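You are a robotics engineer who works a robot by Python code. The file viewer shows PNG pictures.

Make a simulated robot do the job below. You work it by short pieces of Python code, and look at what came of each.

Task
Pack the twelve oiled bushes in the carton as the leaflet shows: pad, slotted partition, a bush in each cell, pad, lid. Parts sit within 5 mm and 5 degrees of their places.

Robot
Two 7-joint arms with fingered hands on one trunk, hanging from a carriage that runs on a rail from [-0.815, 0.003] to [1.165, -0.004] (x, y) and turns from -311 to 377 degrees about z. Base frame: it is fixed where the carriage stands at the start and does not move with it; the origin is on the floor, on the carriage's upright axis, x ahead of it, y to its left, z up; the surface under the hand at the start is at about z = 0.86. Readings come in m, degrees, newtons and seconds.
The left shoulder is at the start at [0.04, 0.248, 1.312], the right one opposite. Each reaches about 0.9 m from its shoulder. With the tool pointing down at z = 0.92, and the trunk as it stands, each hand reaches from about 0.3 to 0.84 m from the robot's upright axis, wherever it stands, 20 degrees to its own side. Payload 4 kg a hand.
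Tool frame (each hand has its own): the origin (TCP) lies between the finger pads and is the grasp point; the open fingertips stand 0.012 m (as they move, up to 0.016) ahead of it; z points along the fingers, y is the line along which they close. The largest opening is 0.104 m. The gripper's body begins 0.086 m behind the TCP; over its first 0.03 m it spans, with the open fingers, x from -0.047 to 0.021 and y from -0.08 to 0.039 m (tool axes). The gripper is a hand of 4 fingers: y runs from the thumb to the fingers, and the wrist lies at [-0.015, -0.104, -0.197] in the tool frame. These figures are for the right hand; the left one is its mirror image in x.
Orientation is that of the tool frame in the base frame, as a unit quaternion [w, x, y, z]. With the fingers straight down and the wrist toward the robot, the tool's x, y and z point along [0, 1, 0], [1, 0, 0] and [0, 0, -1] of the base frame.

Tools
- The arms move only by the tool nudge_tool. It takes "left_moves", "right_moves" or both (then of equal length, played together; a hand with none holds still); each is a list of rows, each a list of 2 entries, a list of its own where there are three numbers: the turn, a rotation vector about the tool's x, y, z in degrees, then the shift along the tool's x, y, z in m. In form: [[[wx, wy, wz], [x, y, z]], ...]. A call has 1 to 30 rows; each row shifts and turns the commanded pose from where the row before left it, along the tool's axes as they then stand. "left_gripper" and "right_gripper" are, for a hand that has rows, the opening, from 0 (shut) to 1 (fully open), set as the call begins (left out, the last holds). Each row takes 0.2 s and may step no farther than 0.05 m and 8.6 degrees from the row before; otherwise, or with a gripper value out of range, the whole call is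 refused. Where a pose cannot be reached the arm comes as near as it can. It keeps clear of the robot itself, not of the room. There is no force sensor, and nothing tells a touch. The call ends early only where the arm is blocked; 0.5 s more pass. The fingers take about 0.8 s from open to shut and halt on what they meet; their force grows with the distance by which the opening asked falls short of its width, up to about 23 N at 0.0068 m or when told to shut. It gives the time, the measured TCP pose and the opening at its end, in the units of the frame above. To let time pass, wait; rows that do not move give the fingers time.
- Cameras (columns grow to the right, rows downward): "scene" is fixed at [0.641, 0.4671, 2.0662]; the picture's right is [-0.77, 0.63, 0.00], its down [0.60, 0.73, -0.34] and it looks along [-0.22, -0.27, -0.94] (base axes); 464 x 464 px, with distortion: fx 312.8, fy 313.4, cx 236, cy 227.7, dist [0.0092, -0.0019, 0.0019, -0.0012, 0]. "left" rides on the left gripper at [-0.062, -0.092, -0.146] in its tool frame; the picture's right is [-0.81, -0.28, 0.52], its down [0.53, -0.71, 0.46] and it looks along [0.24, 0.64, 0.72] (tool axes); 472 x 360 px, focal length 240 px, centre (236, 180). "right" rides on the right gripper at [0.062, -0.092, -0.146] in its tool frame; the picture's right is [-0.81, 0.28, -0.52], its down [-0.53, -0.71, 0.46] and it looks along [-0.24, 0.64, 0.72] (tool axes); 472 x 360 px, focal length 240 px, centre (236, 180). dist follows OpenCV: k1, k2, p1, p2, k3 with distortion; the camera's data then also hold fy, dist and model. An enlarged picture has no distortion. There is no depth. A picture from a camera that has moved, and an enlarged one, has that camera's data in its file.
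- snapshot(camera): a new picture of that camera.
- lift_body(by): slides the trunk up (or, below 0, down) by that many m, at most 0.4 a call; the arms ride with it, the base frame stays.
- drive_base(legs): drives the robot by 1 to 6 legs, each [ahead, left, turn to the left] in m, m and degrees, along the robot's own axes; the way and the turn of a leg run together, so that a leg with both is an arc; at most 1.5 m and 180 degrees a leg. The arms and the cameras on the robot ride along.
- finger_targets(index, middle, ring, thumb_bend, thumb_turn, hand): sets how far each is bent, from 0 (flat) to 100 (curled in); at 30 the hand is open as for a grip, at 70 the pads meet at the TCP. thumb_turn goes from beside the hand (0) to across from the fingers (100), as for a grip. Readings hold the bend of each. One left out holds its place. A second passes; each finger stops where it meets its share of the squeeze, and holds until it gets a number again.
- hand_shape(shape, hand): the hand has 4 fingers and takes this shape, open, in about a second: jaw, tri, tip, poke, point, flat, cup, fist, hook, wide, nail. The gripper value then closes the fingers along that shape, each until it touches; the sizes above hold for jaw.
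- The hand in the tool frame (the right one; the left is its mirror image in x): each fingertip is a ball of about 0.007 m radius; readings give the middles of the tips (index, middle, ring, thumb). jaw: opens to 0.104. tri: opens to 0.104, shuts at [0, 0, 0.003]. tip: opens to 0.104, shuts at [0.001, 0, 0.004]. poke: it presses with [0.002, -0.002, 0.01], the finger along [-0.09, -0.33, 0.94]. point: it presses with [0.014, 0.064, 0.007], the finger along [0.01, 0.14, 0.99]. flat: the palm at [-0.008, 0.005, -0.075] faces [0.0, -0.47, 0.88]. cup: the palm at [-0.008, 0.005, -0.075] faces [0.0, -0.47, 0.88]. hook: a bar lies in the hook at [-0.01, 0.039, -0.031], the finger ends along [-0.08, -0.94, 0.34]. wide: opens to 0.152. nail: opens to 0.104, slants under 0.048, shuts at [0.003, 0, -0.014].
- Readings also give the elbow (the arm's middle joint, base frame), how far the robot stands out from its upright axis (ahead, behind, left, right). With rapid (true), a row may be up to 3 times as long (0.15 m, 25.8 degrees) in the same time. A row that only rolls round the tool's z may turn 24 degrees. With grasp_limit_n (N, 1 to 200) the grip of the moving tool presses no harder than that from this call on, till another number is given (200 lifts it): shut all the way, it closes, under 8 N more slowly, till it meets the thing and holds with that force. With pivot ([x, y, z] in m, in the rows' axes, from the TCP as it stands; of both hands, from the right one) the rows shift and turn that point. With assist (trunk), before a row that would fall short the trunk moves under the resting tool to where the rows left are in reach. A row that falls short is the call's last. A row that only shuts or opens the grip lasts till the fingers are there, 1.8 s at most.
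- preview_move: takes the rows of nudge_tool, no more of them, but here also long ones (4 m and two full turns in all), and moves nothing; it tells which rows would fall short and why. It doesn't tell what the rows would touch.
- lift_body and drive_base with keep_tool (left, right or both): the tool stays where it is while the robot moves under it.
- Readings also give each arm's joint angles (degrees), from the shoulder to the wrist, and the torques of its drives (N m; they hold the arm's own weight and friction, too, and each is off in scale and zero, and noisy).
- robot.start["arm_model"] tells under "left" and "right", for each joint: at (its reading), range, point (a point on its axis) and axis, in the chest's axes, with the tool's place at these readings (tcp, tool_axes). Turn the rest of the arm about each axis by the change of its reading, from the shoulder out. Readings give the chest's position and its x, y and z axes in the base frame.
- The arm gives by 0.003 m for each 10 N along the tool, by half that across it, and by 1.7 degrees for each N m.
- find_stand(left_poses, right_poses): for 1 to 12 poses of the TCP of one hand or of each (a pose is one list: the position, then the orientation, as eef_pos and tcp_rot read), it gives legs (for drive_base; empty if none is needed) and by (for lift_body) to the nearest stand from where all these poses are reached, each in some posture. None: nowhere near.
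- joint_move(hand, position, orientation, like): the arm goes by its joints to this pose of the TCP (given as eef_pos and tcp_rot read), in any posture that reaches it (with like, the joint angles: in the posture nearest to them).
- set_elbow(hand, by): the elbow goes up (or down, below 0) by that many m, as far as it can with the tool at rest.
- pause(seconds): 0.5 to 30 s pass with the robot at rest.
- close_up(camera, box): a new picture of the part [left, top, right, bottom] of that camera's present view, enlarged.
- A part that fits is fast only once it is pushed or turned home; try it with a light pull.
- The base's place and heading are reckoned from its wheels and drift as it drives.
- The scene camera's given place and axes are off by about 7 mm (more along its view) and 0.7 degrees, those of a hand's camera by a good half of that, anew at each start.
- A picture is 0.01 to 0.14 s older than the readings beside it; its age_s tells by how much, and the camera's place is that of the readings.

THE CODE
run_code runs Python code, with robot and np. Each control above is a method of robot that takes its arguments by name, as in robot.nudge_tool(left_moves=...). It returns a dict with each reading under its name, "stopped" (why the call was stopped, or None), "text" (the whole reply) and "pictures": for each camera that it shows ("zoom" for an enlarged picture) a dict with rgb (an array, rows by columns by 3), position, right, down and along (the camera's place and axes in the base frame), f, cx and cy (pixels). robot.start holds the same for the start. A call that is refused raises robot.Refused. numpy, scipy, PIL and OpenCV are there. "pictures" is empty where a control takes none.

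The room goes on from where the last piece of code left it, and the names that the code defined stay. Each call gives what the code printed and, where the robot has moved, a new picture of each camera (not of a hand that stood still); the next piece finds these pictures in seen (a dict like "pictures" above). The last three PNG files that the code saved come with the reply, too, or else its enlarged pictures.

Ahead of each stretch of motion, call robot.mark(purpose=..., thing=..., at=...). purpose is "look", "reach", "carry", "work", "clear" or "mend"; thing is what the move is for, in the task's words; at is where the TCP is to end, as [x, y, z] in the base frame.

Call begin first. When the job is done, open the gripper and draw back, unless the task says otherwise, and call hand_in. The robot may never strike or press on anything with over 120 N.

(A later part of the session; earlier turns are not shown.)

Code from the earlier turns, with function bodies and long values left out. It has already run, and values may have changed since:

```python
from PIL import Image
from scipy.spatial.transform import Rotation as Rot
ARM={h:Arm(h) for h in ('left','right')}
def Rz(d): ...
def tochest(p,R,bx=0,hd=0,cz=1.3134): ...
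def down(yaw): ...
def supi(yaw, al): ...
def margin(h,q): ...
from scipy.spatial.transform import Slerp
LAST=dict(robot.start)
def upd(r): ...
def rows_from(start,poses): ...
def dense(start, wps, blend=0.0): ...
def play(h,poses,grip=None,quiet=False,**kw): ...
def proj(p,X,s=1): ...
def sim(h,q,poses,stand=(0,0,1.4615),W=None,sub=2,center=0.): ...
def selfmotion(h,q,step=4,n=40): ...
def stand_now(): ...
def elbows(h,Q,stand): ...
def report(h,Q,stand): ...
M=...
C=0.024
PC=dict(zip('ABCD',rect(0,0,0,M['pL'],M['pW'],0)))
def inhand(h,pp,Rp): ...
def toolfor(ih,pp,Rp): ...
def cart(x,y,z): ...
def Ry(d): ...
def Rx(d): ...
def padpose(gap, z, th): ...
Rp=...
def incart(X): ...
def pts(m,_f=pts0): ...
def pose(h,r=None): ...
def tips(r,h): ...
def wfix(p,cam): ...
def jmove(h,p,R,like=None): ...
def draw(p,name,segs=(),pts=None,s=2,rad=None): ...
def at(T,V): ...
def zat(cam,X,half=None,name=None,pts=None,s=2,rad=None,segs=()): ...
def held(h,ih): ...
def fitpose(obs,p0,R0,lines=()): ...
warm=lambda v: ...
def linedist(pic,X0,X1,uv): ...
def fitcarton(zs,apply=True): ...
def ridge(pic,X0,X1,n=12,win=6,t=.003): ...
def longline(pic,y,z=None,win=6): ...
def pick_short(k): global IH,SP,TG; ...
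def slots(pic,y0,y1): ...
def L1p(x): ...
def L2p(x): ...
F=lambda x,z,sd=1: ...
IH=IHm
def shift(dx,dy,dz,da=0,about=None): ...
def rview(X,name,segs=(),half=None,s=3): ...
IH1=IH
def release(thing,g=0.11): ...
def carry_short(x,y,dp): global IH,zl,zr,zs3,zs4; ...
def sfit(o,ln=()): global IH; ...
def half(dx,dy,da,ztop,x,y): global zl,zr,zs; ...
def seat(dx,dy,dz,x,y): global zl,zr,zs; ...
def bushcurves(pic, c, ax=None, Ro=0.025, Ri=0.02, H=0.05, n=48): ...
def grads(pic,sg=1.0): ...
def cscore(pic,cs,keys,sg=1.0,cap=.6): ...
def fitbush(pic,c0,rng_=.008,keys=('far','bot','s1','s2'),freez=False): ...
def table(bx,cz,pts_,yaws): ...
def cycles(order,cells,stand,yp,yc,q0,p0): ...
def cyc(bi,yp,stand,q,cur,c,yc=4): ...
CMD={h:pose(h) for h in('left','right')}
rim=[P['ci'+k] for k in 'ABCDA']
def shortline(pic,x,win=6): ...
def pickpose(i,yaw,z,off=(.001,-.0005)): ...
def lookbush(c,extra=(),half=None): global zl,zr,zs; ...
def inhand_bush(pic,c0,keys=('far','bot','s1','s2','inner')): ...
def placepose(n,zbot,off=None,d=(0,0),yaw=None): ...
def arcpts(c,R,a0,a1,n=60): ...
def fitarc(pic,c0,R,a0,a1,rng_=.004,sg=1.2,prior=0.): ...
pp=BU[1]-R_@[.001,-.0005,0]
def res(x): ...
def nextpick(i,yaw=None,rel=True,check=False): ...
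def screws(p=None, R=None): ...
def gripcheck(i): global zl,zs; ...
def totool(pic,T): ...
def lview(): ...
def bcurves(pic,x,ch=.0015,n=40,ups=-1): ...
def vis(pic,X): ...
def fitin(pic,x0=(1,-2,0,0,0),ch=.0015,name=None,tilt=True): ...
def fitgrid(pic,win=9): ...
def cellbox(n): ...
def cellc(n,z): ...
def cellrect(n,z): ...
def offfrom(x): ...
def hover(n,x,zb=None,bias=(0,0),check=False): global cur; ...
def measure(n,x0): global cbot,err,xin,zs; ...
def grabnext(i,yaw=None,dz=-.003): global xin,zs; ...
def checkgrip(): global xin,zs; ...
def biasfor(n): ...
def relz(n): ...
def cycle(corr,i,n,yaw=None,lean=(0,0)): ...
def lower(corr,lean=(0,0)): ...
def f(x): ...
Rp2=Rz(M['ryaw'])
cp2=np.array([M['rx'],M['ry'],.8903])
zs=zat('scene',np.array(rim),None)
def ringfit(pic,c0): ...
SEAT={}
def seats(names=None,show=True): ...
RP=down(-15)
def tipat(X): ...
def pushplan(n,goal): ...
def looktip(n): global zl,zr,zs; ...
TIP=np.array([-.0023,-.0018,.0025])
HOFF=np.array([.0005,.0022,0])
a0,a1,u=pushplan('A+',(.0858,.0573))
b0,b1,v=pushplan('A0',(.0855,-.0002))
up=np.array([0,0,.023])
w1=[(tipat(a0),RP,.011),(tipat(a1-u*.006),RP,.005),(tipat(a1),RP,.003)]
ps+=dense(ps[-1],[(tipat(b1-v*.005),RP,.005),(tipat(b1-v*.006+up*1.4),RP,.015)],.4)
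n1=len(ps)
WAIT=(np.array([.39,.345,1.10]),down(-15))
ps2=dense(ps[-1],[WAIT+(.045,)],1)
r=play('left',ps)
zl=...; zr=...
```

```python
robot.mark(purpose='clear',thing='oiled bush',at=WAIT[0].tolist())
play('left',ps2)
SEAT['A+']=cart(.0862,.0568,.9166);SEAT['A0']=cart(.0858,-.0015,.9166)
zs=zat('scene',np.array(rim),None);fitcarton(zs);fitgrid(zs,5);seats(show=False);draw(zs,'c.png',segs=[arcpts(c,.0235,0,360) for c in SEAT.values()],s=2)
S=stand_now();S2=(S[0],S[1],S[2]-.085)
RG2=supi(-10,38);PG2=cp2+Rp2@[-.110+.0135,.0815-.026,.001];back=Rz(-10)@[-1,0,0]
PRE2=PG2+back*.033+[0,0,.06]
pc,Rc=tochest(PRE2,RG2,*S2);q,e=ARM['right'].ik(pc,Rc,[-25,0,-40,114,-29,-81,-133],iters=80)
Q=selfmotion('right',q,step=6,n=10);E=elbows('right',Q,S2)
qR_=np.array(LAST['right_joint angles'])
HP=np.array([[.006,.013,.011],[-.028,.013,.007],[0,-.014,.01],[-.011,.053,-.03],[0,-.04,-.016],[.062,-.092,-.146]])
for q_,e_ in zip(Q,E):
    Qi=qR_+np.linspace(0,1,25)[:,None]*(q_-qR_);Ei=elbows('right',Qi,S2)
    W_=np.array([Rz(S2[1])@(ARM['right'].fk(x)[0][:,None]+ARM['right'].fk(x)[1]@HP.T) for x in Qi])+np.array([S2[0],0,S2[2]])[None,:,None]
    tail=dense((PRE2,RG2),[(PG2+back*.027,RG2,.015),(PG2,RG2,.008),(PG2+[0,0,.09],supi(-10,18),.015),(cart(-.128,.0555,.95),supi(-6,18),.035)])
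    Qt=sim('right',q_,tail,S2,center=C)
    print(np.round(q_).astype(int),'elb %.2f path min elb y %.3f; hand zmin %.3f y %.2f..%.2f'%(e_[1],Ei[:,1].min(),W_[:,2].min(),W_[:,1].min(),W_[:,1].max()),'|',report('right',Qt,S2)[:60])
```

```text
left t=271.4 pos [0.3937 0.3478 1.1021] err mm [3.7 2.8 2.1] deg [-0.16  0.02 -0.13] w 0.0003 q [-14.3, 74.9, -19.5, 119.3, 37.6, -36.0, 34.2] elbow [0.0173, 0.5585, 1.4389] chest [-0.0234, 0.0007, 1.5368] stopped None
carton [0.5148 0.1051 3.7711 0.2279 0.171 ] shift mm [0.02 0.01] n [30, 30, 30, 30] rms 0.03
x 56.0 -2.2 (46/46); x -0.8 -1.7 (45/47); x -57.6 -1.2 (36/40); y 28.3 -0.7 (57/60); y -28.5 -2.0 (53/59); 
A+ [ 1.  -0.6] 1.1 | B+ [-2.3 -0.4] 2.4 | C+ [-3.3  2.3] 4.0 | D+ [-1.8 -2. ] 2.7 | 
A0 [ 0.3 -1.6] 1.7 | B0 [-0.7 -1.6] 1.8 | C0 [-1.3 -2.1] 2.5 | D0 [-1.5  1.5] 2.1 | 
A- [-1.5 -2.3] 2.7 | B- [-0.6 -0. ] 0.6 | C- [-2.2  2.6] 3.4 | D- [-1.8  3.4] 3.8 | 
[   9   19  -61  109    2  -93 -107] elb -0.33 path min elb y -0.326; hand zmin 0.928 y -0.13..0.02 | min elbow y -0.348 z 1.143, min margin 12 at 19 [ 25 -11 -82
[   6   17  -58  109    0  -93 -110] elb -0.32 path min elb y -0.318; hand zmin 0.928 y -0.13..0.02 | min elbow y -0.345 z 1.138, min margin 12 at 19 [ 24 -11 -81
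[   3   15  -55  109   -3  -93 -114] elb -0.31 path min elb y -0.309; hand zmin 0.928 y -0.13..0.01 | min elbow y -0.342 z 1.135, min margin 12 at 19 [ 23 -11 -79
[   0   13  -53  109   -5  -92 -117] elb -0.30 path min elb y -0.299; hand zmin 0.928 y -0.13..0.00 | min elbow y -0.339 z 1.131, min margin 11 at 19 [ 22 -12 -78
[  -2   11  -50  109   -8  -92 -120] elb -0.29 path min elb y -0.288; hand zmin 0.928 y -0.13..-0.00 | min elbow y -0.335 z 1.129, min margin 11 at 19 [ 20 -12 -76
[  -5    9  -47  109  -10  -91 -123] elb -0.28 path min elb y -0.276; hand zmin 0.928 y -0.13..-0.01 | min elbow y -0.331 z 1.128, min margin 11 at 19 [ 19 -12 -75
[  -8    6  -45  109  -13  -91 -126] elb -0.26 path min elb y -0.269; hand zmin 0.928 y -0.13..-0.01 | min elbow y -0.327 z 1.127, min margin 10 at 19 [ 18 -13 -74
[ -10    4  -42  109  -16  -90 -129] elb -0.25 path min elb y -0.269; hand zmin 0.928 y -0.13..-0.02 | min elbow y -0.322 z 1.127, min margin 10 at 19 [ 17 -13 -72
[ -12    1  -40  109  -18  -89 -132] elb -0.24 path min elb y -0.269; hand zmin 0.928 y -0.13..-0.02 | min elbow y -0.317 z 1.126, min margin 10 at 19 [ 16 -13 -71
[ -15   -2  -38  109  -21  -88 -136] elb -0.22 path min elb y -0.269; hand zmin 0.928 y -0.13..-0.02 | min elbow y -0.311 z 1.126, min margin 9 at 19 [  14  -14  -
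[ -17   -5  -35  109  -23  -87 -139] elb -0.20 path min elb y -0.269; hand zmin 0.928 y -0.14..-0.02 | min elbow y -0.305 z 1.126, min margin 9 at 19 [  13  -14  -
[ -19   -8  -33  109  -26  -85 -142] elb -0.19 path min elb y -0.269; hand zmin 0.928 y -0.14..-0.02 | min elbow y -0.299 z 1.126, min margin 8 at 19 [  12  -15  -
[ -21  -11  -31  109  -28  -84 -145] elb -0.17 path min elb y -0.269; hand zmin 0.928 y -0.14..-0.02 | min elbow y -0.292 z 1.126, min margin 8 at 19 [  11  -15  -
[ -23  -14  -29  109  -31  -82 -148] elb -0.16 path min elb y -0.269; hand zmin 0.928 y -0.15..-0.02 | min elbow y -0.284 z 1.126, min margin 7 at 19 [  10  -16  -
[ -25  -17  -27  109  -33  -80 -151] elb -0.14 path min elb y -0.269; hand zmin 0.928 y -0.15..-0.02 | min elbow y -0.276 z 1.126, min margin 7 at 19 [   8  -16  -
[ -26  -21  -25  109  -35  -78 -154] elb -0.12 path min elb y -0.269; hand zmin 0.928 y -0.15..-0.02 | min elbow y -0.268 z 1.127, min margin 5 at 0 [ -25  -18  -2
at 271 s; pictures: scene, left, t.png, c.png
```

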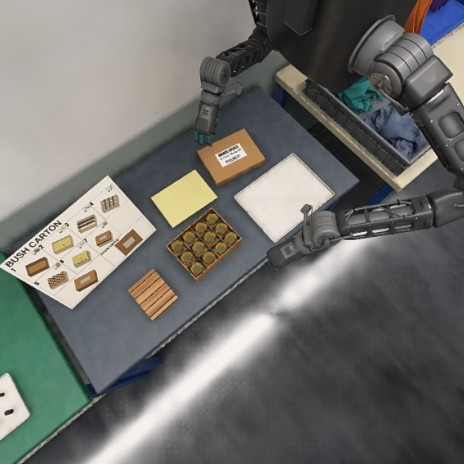

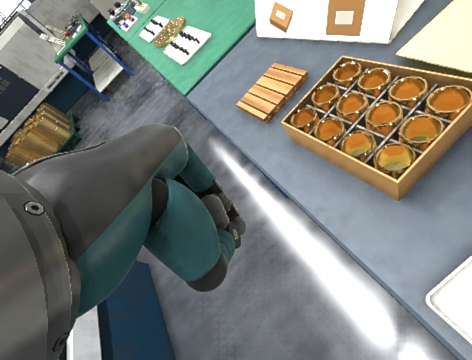

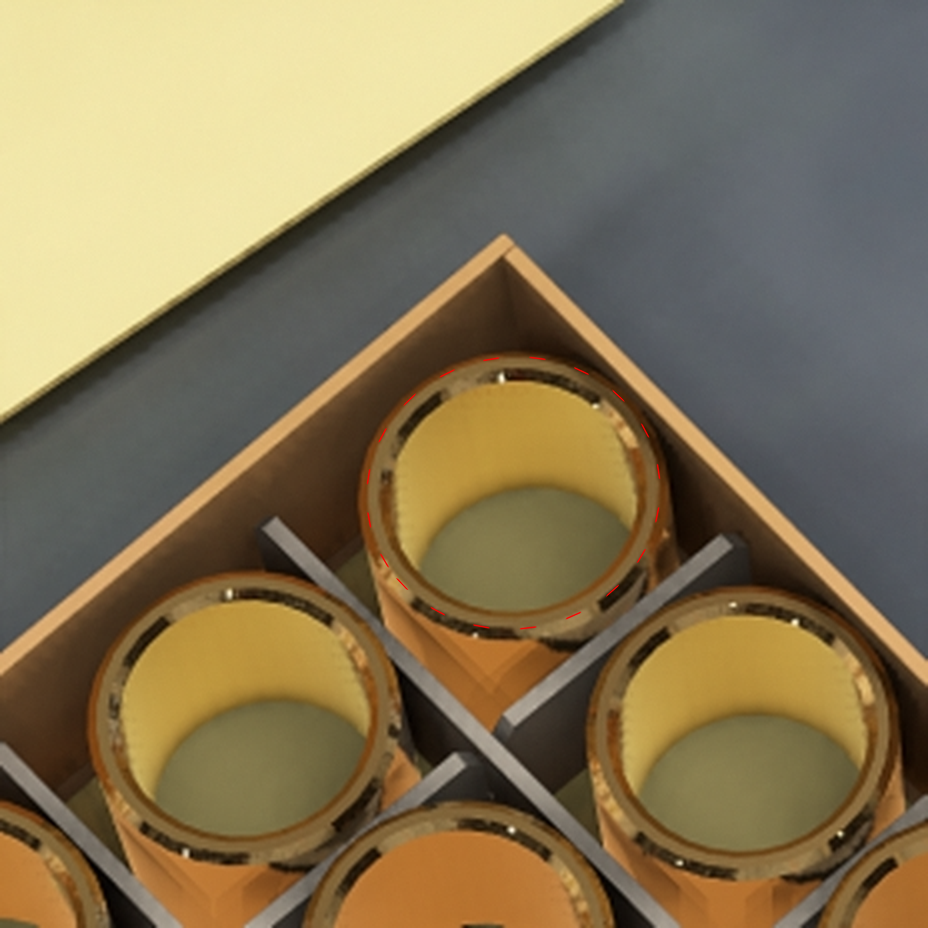

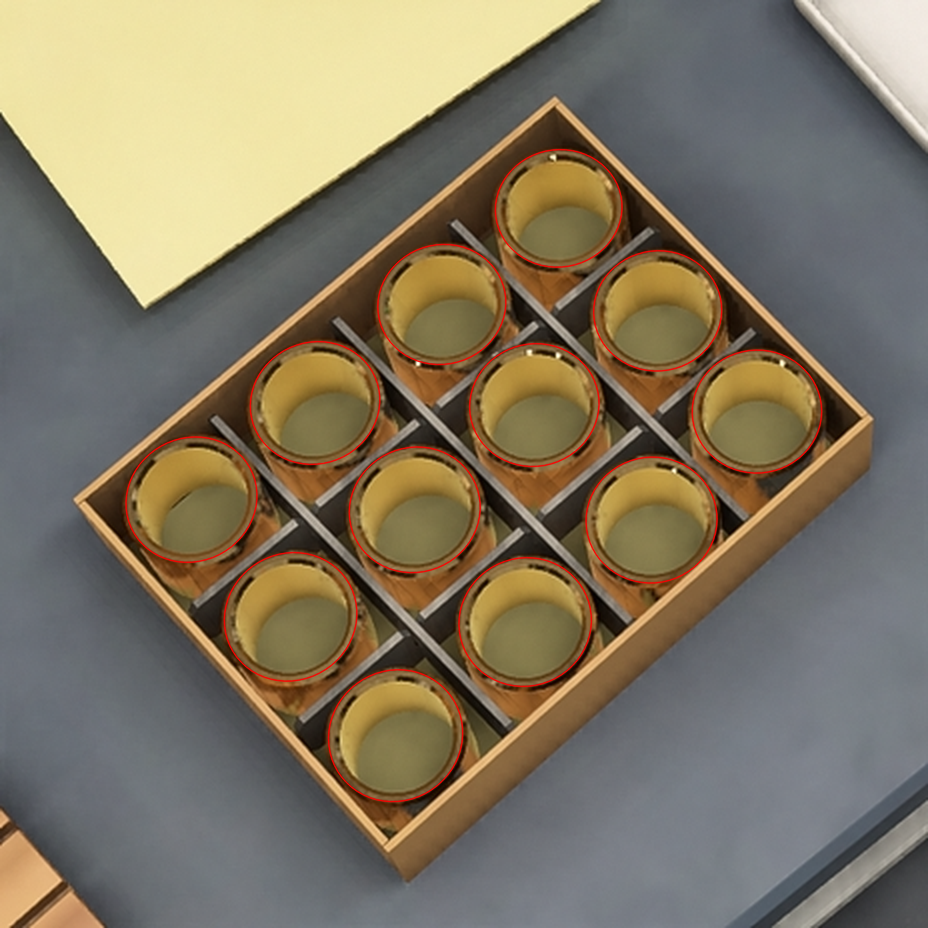

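```python
robot.mark(purpose='reach',thing='pad',at=PG2.tolist())
z_=LAST['chest position'][2]
upd(robot.lift_body(by=-.085));dz=LAST['chest position'][2]-z_;print(LAST['stopped'],dz)
for h in CMD:CMD[h]=(CMD[h][0]+[0,0,dz],CMD[h][1])
S=stand_now()
jmove('right',PRE2,RG2,like=[-23,-14,-29,109,-31,-82,-148])
P=pts(M);padq=[P['r'+k] for k in 'ABCDA'];lidq=[P['l'+k] for k in 'ABCDA']
T=tips(LAST,'right');print(LAST['right_fingertips'])
zr=zat('right',np.array([P['rC']]),half=120);draw(zr,'b.png',segs=[padq,lidq],pts=T,rad=.007,s=2)
zs=zat('scene',np.array([P['rC']]),half=36);draw(zs,'c.png',segs=[padq,lidq],pts=T,rad=.007,s=2)
```

```text
None -0.08479999999999999
right t=276.0 pos [ 0.3315 -0.0446  0.9519] err mm [-0.4 -0.2  0.6] deg [-0.12  0.15  0.26] w 0.0136 q [-10.0, 3.7, -42.3, 109.5, -15.7, -90.2, -129.6] elbow [-0.0187, -0.2496, 1.1268] chest [-0.0252, -0.0008, 1.4501] stopped None
[[0.0061, 0.013, 0.0044], [-0.0108, 0.0128, 0.0037], [-0.028, 0.0128, 0.0001], [-0.0006, -0.0143, 0.0021]]
at 276 s; pictures: scene, right, left, b.png, c.png
```

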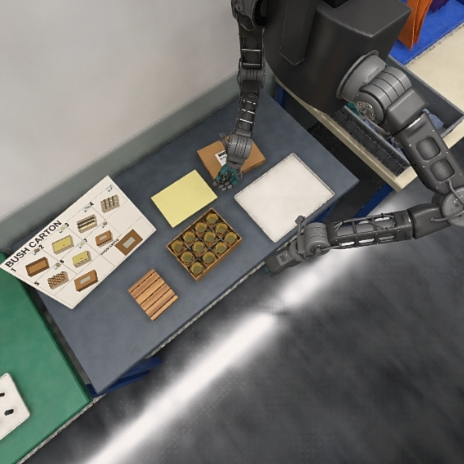

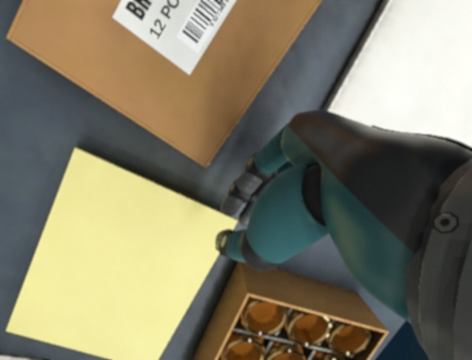

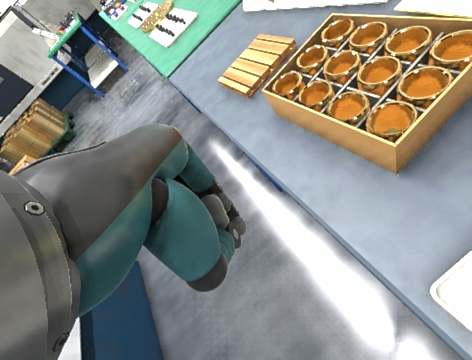

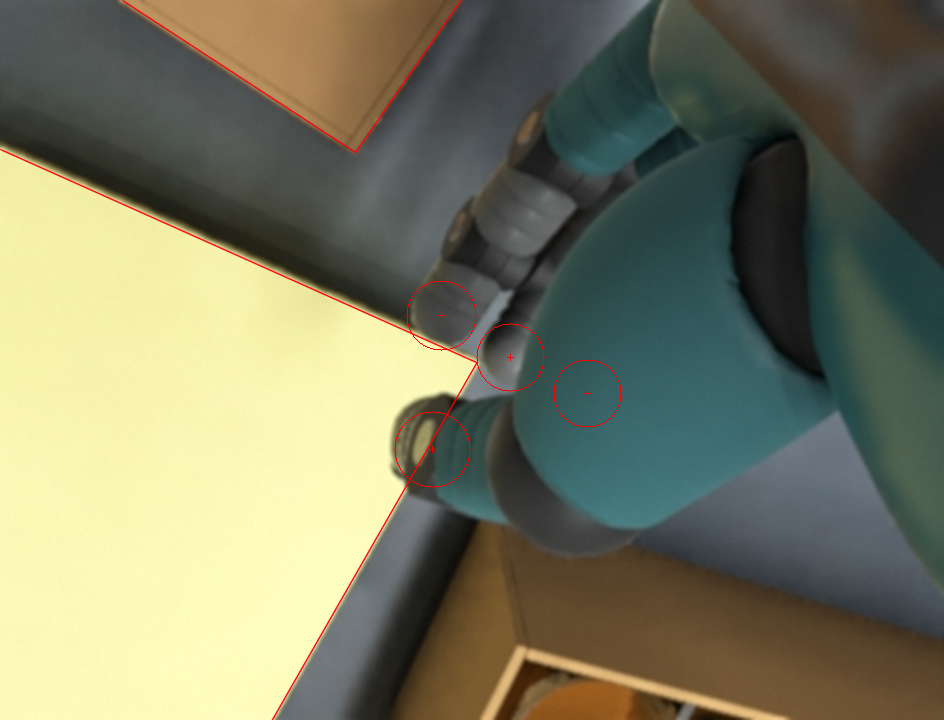

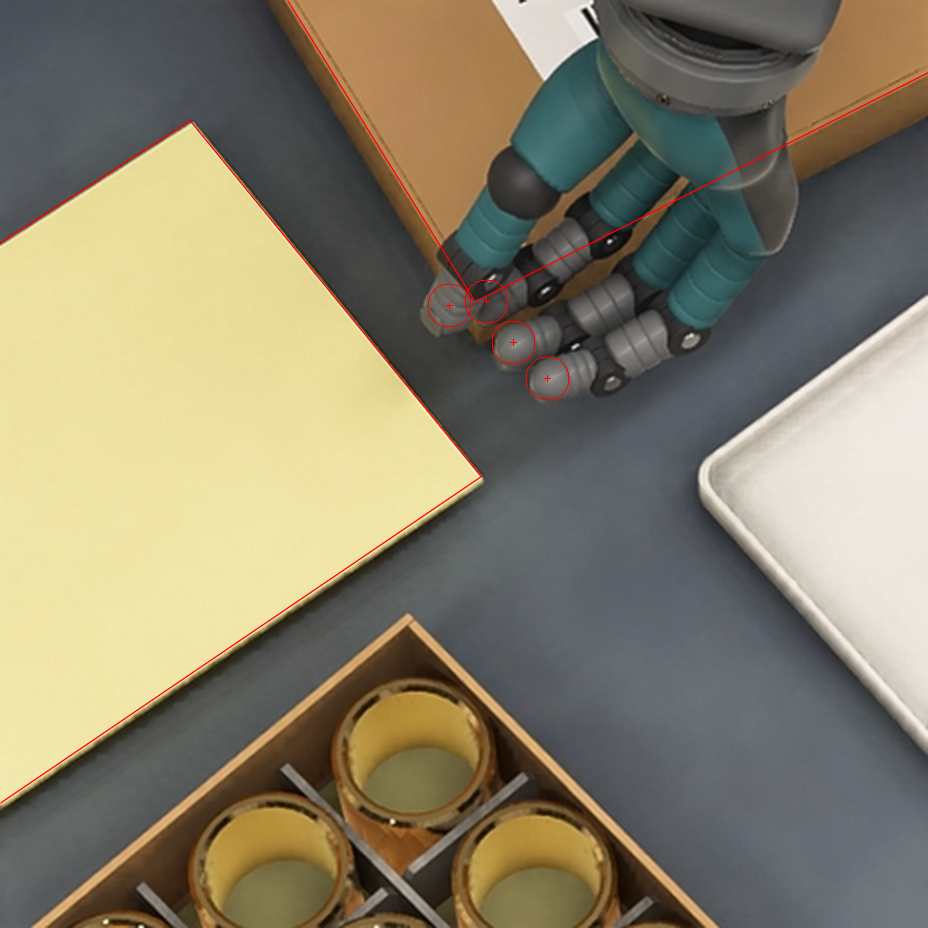

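```python
w=[(PG2+back*.027+[0,0,.001],RG2,.021),(PG2,RG2,.0105)]
ps=dense(CMD['right'],[(PG2+back*.027+[0,0,.001],RG2,.021)])
ps+=dense(ps[-1],[(PG2,RG2,.0095)])
Q=sim('right',LAST['right_joint angles'],ps,S,center=C);print(len(ps),np.round(elbows('right',Q,S)[:,1],3))
play('right',ps,grip=.165,grasp_limit_n=10)
T=tips(LAST,'right');print(np.round(T,4))
zr=zat('right',np.array([P['rC']]),half=100);draw(zr,'b.png',segs=[padq,lidq],pts=T,rad=.007,s=2)
zs=zat('scene',np.array([P['rC']]),half=26);draw(zs,'c.png',segs=[padq,lidq],pts=T,rad=.007,s=2)
```

```text
6 [-0.256 -0.262 -0.266 -0.27  -0.274 -0.277]
right t=277.8 pos [ 0.364  -0.0491  0.8904] err mm [-0.4  1.1 -0.9] deg [0.06 0.17 0.27] w 0.0154 q [2.9, 11.4, -51.0, 96.3, -3.7, -82.1, -117.8] elbow [0.0505, -0.2903, 1.1285] chest [-0.0252, -0.0008, 1.4503] stopped None
[[ 0.3569 -0.0543  0.8752]
 [ 0.36   -0.0375  0.8755]
 [ 0.3585 -0.0198  0.8781]
 [ 0.3758 -0.0517  0.9014]]
at 278 s; pictures: scene, right, b.png, c.png
```

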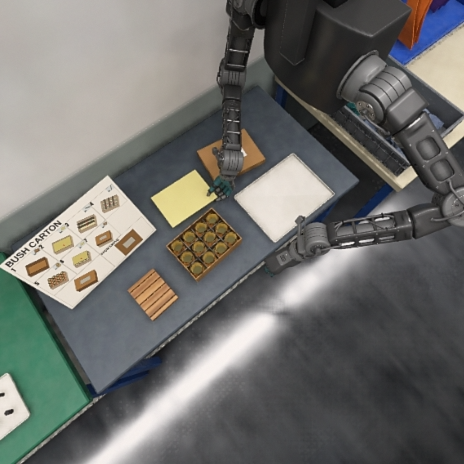

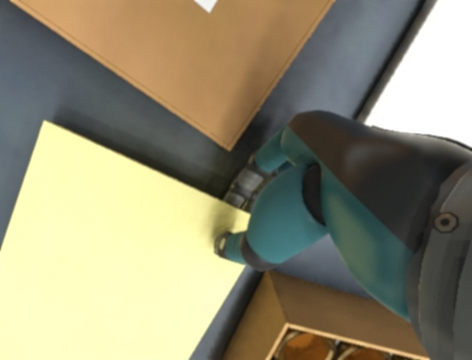

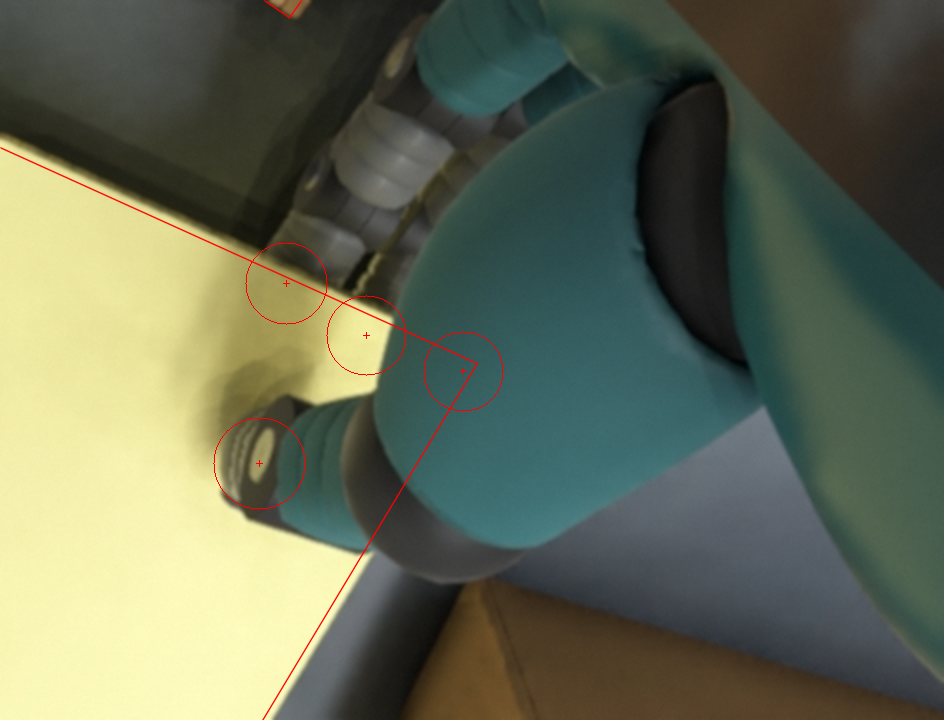

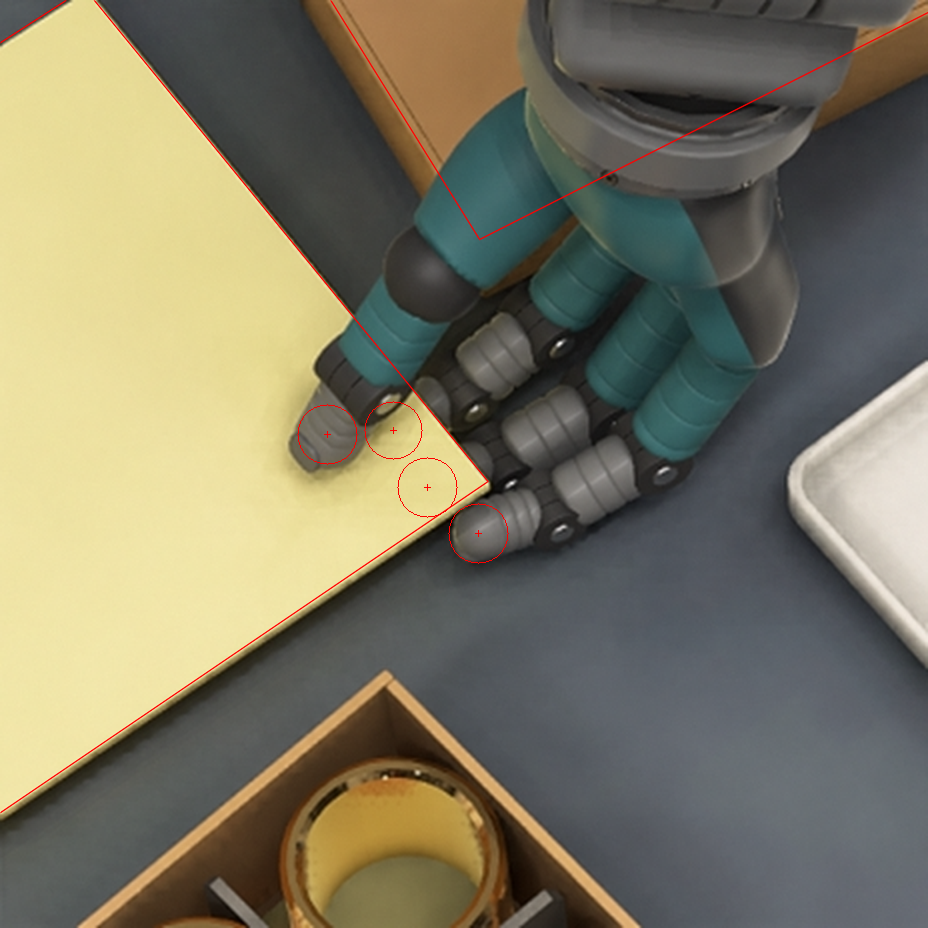

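```python
qa=[-10.0,3.7,-42.3,109.5,-15.7,-90.2,-129.6]
for c_ in(.024,.035,.045,.055):
    Q=sim('right',qa,ps,S,center=c_);print(c_,np.round(Q[-1],1),np.round(elbows('right',Q,S)[-1],3))
qb=np.array(LAST['right_joint angles'])
def tryp(w,bl=1,c_=.045):
    ps_=dense(CMD['right'],w,bl);Q=sim('right',qb,ps_,S,center=c_);print(len(ps_),np.round(elbows('right',Q,S)[:,1],3),int(min(margin('right',q) for q in Q)));return ps_
pl=cart(-.128,.0555,.99)
tryp([(PG2+[0,.0,.1],supi(-10,14),.025),(pl,supi(-10,14),.04)])
tryp([(PG2+[0,.03,.09],supi(-10,14),.03),(pl,supi(-10,14),.045)])
tryp([(PG2+[0.01,.035,.10],supi(-10,16),.036),(pl,supi(-10,14),.045)])
tryp([(PG2+[0.0,.035,.12],supi(-10,22),.045),(pl+[0,0,.03],supi(-10,18),.045)])
print(np.round(IH1[0],4) if 'IH1' in globals() else '',np.round(IH[0],4))
print(pp,Rp)
```

```text
0.024 [   0.4    9.1  -47.3   96.1   -6.3  -81.6 -121.3] [ 0.038 -0.277  1.128]
0.035 [   3.    11.4  -50.6   96.1   -3.7  -81.9 -118.1] [ 0.052 -0.289  1.131]
0.045 [   5.3   13.1  -53.4   96.1   -1.5  -82.  -115.5] [ 0.063 -0.298  1.133]
0.055 [   7.4   14.6  -56.1   96.1    0.5  -82.1 -113. ] [ 0.074 -0.305  1.137]
11 [-0.299 -0.311 -0.321 -0.329 -0.327 -0.298 -0.265 -0.231 -0.196 -0.161 -0.144] 9
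9 [-0.297 -0.302 -0.305 -0.301 -0.272 -0.235 -0.198 -0.16  -0.142] 9
8 [-0.296 -0.299 -0.298 -0.281 -0.243 -0.204 -0.163 -0.142] 9
8 [-0.296 -0.299 -0.298 -0.277 -0.241 -0.203 -0.165 -0.146] 10
[ 0.0072 -0.0008 -0.0053] [ 0.0047  0.0001 -0.005 ]
[0.2389 0.1203 0.9416] [[ 0.8968 -0.0765  0.4359]
 [ 0.0718  0.997   0.0273]
 [-0.4367  0.0068  0.8996]]
at 278 s; pictures: none, as the robot has not moved
```

```python
C=.036
play('right',[CMD['right']],grip=0,grasp_limit_n=10)
robot.mark(purpose='carry',thing='pad',at=cart(-.128,.0555,.925).tolist())
ps=dense(CMD['right'],[(PG2+[0.002,.006,.02],supi(-10,33),.02),(PG2+[.006,.032,.112],supi(-10,12),.032)])
Q=sim('right',LAST['right_joint angles'],ps,S,center=C);print(len(ps),np.round(elbows('right',Q,S)[:,1],3))
play('right',ps);print(LAST['right_fingertips'])
c=pose('right')[0]+[.09,-.05,-.03]
zs=zat('scene',np.array([c]),half=52,name='c.png');zl=zat('left',np.array([c]),half=110,name='a.png');zr=wfix(robot.snapshot(camera='right')['pictures']['right'],'right');draw(zr,'b.png',s=2)
```

```text
right t=278.9 pos [ 0.3645 -0.049   0.8907] err mm [ 0.1  1.2 -0.6] deg [-0.1  -0.03  0.19] w 0.0016 q [2.9, 11.4, -51.0, 96.3, -3.9, -82.1, -117.8] elbow [0.0505, -0.2903, 1.1285] chest [-0.0251, -0.0008, 1.4504] stopped None
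5 [-0.295 -0.3   -0.303 -0.304 -0.302]
right t=281.2 pos [ 0.3718 -0.0178  1.0014] err mm [ 1.4  0.4 -1.9] deg [-0.17  0.17  0.03] w 0.0 q [3.1, 11.9, -62.5, 107.0, -30.9, -85.8, -107.3] elbow [0.0479, -0.2851, 1.1303] chest [-0.0252, -0.0008, 1.4503] stopped None
[[0.0057, 0.007, 0.0027], [-0.0115, 0.0057, 0.0024], [-0.0276, 0.0054, -0.0011], [0.0011, -0.0059, 0.0028]]
at 281 s; pictures: scene, right, c.png, a.png, b.png
```

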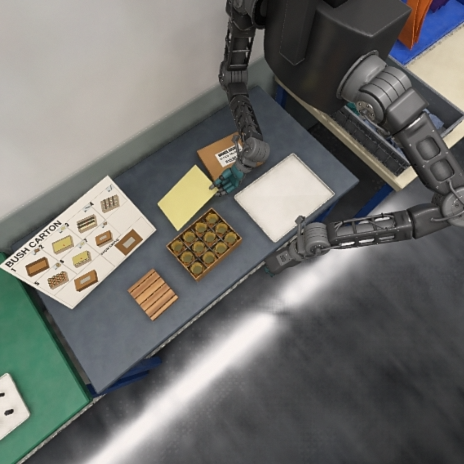

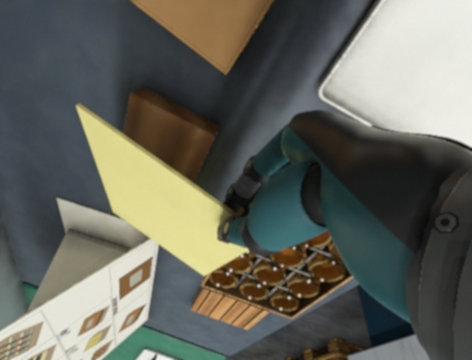

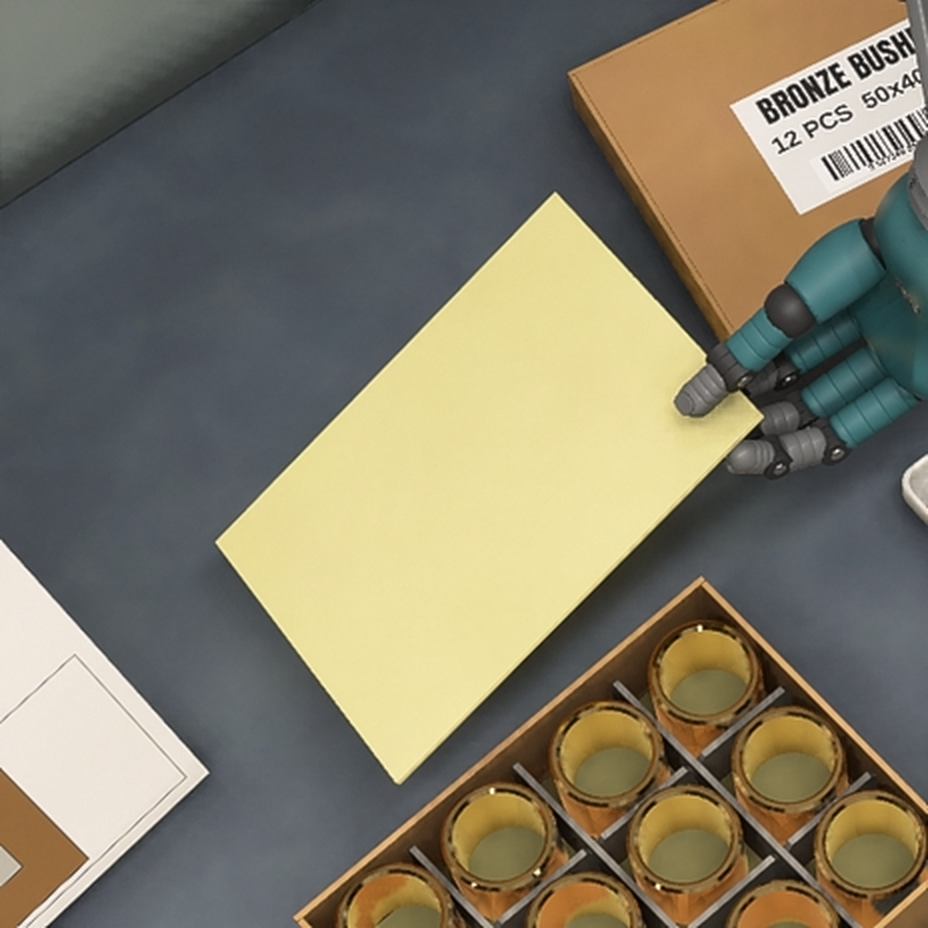

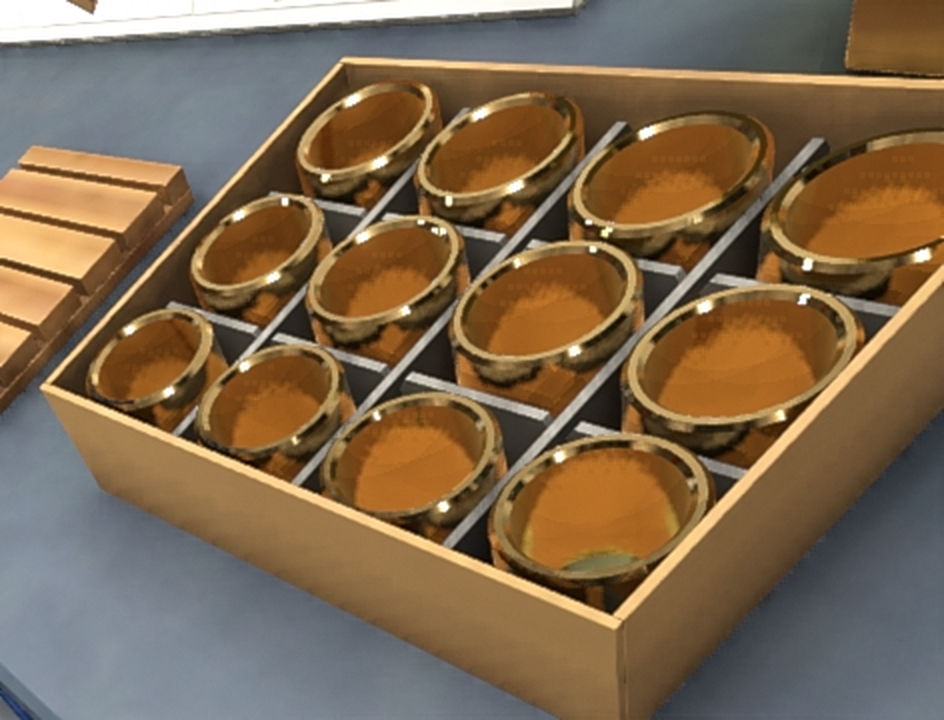

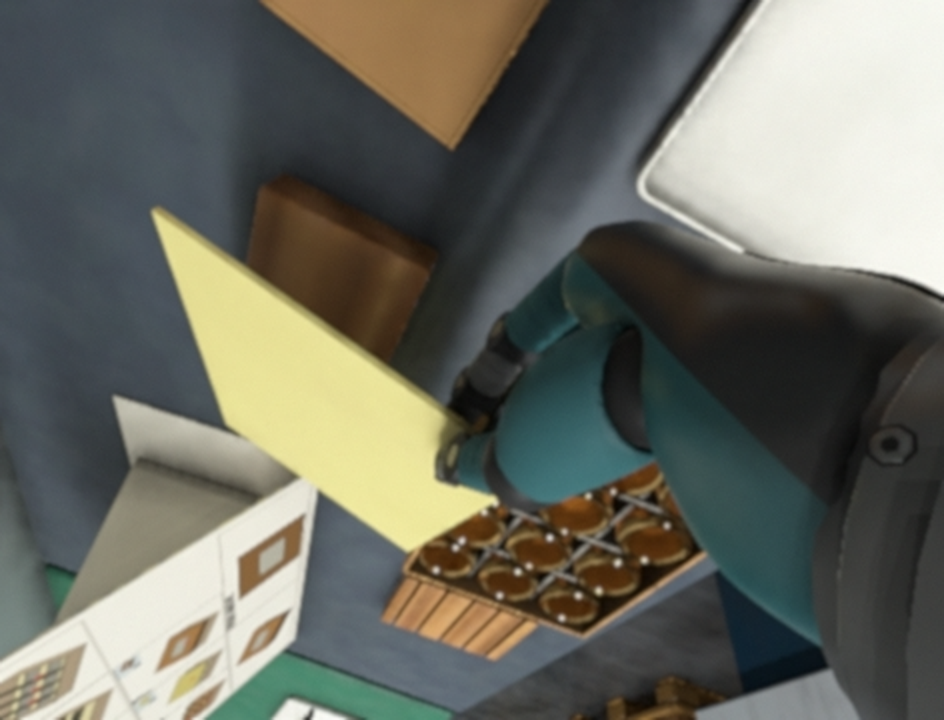

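```python
obs=[(zs,2,PC['A'],216,542),(zs,2,PC['B'],555,192),(zs,2,PC['C'],762,415),(zs,2,PC['D'],397,781),
     (zr,2,PC['A'],224,423),(zr,2,PC['B'],151,211),(zr,2,PC['D'],408,551)]
pp,Rp=fitpose(obs,pose('right')[0]+[.09,-.06,-.04],Rz(-8)@Ry(20))
print(pp,Rot.from_matrix(Rp).as_euler('ZYX',degrees=True));print({k:np.round(pp+Rp@v,4) for k,v in PC.items()})
IH=inhand('right',pp,Rp);print('TCP in pad frame',Rp.T@(pose('right')[0]-pp),'tool in pad',Rot.from_matrix(Rp.T@pose('right')[1]@supi(0,0).T).as_euler('ZYX',degrees=True))
for th in (1,6,12):
    Tt=toolfor(IH,*padpose(.033,.9196,th));print(th,np.round(Tt[0],4),np.round(Rot.from_matrix(Tt[1]@supi(0,0).T).as_euler('ZYX',degrees=True),1))
    ps=dense(CMD['right'],[(Tt[0]+[0,0,.06],Tt[1],.04),(Tt[0],Tt[1],.015)]);Q=sim('right',LAST['right_joint angles'],ps,S,center=C);print('  ',report('right',Q,S),robot.preview_move(right_moves=rows_from(CMD['right'],ps))['text'].split('\n')[0][:300])
```

```text
res [-1.3 -1.6 -0.1 -2.8 -0.1 -0.9 -1.   2.3  2.9  0.2  1.  -0.2  1.5 -0.1]
[ 0.4608 -0.0714  0.9587] [ 1.8703 19.7074 12.6341]
{'A': array([ 0.5611, -0.1479,  0.9046]), 'B': array([ 0.3536, -0.1547,  0.979 ]), 'C': array([0.3605, 0.0051, 1.0127]), 'D': array([0.568 , 0.0119, 0.9383])}
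TCP in pad frame [-0.0965  0.0574 -0.0018] tool in pad [-9.8798 -9.5323 -8.7284]
1 [0.3843 0.1541 0.9214] [-6.1 -8.5 -8.9]
   min elbow y -0.259 z 1.129, min margin 0 at 7 [ 21 -23 -93  40 -38 -81 -76]; end [ 20 -23 -91  33 -41 -80 -75] elbow [ 0.11 -0.09  1.18] right hand would fall short: row 5, 6, 7, 8, 9 (row 5: the arm would meet the robot's body; short by 0.018 m and 2.0 degrees; the last pose is in reach with the trunk moved by -0.15 m; with assist the robot looks for a place from which the rows are in reach)
6 [0.3852 0.1541 0.9394] [-6.  -3.6 -9.8]
   min elbow y -0.258 z 1.130, min margin 2 at 8 [ 16 -21 -79  46 -47 -78 -86]; end [ 16 -21 -79  46 -47 -78 -86] elbow [ 0.1  -0.1   1.17] right hand would fall short: row 5, 7, 8, 9 (row 5: the arm would meet the robot's body; short by 0.009 m and 1.0 degrees; the last pose is in reach with the trunk moved by -0.1 m; with assist the robot looks for a place from which the rows are in reach)
12 [0.3884 0.1543 0.9608] [ -6.    2.3 -10.8]
   min elbow y -0.258 z 1.130, min margin 5 at 8 [ 17 -18 -78  57 -39 -83 -95]; end [ 17 -18 -78  57 -39 -83 -95] elbow [ 0.11 -0.12  1.17] right hand would fall short: row 8, 9 (row 8: the arm would meet the robot's body; short by 0.007 m and 0.0 degrees; the last pose is in reach with the trunk moved by -0.05 m; with assist the robot looks for a place from which the rows are in reach)
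at 281 s; pictures: scene
```

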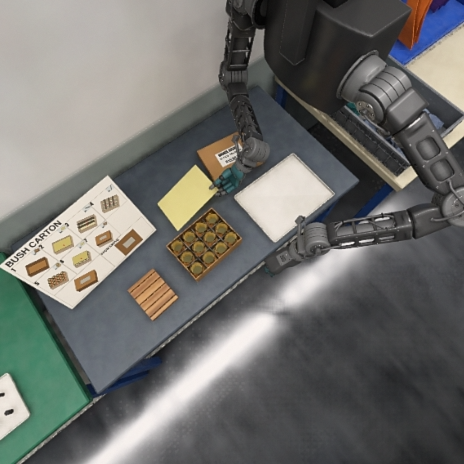

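```python
TH=toolfor(IH,*padpose(.040,.953,15));print(TH[0],np.round(Rot.from_matrix(TH[1]@supi(0,0).T).as_euler('ZYX',degrees=True),1))
mid=(CMD['right'][0]+[.004,.035,.012],Slerp([0,1],Rot.from_matrix([CMD['right'][1],TH[1]]))(.75).as_matrix())
ps=dense(CMD['right'],[mid+(.03,5),TH+(.035,)],1)
for p,R in ps:
    c=at((p+R@IH[0],R@IH[1]),list(PC.values()));print(np.round(p,3),'corners z',np.round(c[:,2]-.003,3),'y',np.round(c[:,1],3))
Q=sim('right',LAST['right_joint angles'],ps,S,center=C);print(report('right',Q,S),robot.preview_move(right_moves=rows_from(CMD['right'],ps))['text'].split('\n')[0][:300])
for dzt in(.055,.075):
  for al in (15,22,30):
    fin=(cart(-.1125-.0305+.0135,.0574,.9225+dzt),supi(-5,al));p2=ps+dense(ps[-1],[fin+(.012,5)])+dense(fin,[(fin[0]-[.05,0,0],None,.02),(fin[0]+[-.07,-.06,.06],None,.04)])
    Q=sim('right',LAST['right_joint angles'],p2,S,center=C);print(dzt,al,report('right',Q,S)[:90],robot.preview_move(right_moves=rows_from(CMD['right'],p2))['text'].split('\n')[0][:200])
```

```text
[0.3839 0.154  1.0047] [ -6.    5.2 -11.3]
[ 0.371 -0.012  1.006] corners z [0.912 0.983 1.013 0.942] y [-0.142 -0.149  0.011  0.019]
[0.373 0.003 1.01 ] corners z [0.931 0.997 1.016 0.95 ] y [-0.127 -0.136  0.026  0.036]
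[0.375 0.02  1.014] corners z [0.946 1.008 1.018 0.956] y [-0.108 -0.12   0.043  0.055]
[0.377 0.048 1.013] corners z [0.949 1.01  1.016 0.956] y [-0.079 -0.091  0.072  0.084]
[0.379 0.079 1.011] corners z [0.95  1.009 1.014 0.954] y [-0.048 -0.061  0.102  0.115]
[0.381 0.11  1.008] corners z [0.95  1.008 1.011 0.953] y [-0.017 -0.03   0.133  0.147]
[0.383 0.14  1.006] corners z [0.95  1.007 1.008 0.951] y [0.014 0.    0.164 0.177]
[0.384 0.154 1.005] corners z [0.95  1.007 1.007 0.95 ] y [0.028 0.014 0.177 0.191]
min elbow y -0.285 z 1.131, min margin 7 at 7 [  17  -16  -76   69  -36  -90 -103]; end [  17  -16  -76   69  -36  -90 -103] elbow [ 0.11 -0.13  1.16] every row is in reach
0.055 15 min elbow y -0.285 z 1.131, min margin 7 at 7 [  17  -16  -76   69  -36  -90 -103]; end [  every row is in reach
0.055 22 min elbow y -0.285 z 1.131, min margin 7 at 7 [  17  -16  -76   69  -36  -90 -103]; end [  every row is in reach
0.055 30 min elbow y -0.285 z 1.131, min margin 7 at 7 [  17  -16  -76   69  -36  -90 -103]; end [  every row is in reach
0.075 15 min elbow y -0.285 z 1.131, min margin 7 at 7 [  17  -16  -76   69  -36  -90 -103]; end [  every row is in reach
0.075 22 min elbow y -0.285 z 1.131, min margin 7 at 7 [  17  -16  -76   69  -36  -90 -103]; end [  every row is in reach
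0.075 30 min elbow y -0.285 z 1.131, min margin 7 at 7 [  17  -16  -76   69  -36  -90 -103]; end [  every row is in reach
at 281 s; pictures: scene
```

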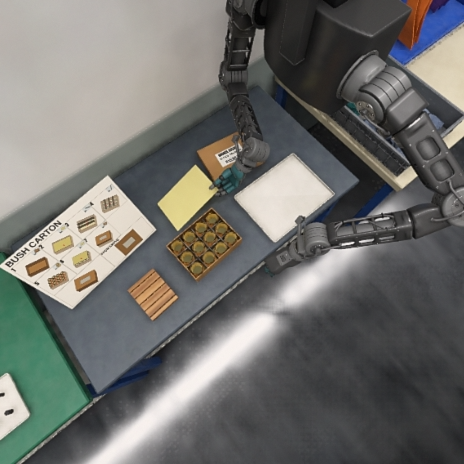

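```python
play('right',ps)
def padlook(T=None):
    global zs,zl,zr
    T=held('right',IH) if T is None else T;q=at(T,[PC[k] for k in 'ABCDA'])
    zs=zat('scene',np.vstack([q,rim]),None,'c.png',segs=[q]);zl=zat('left',np.vstack([q,rim]),None,'a.png',segs=[q,rim])
    zr=wfix(robot.snapshot(camera='right')['pictures']['right'],'right');draw(zr,'b.png',segs=[q],s=2)
padlook()
```

```text
right t=284.3 pos [0.3849 0.1542 1.004 ] err mm [ 1.1  0.1 -0.7] deg [ 0.09  0.37 -0.09] w 0.0 q [35.3, -14.9, -96.2, 68.7, -9.0, -96.1, -87.6] elbow [0.1911, -0.1334, 1.2024] chest [-0.0252, -0.0009, 1.4505] stopped None
at 284 s; pictures: scene, right, c.png, a.png, b.png
```

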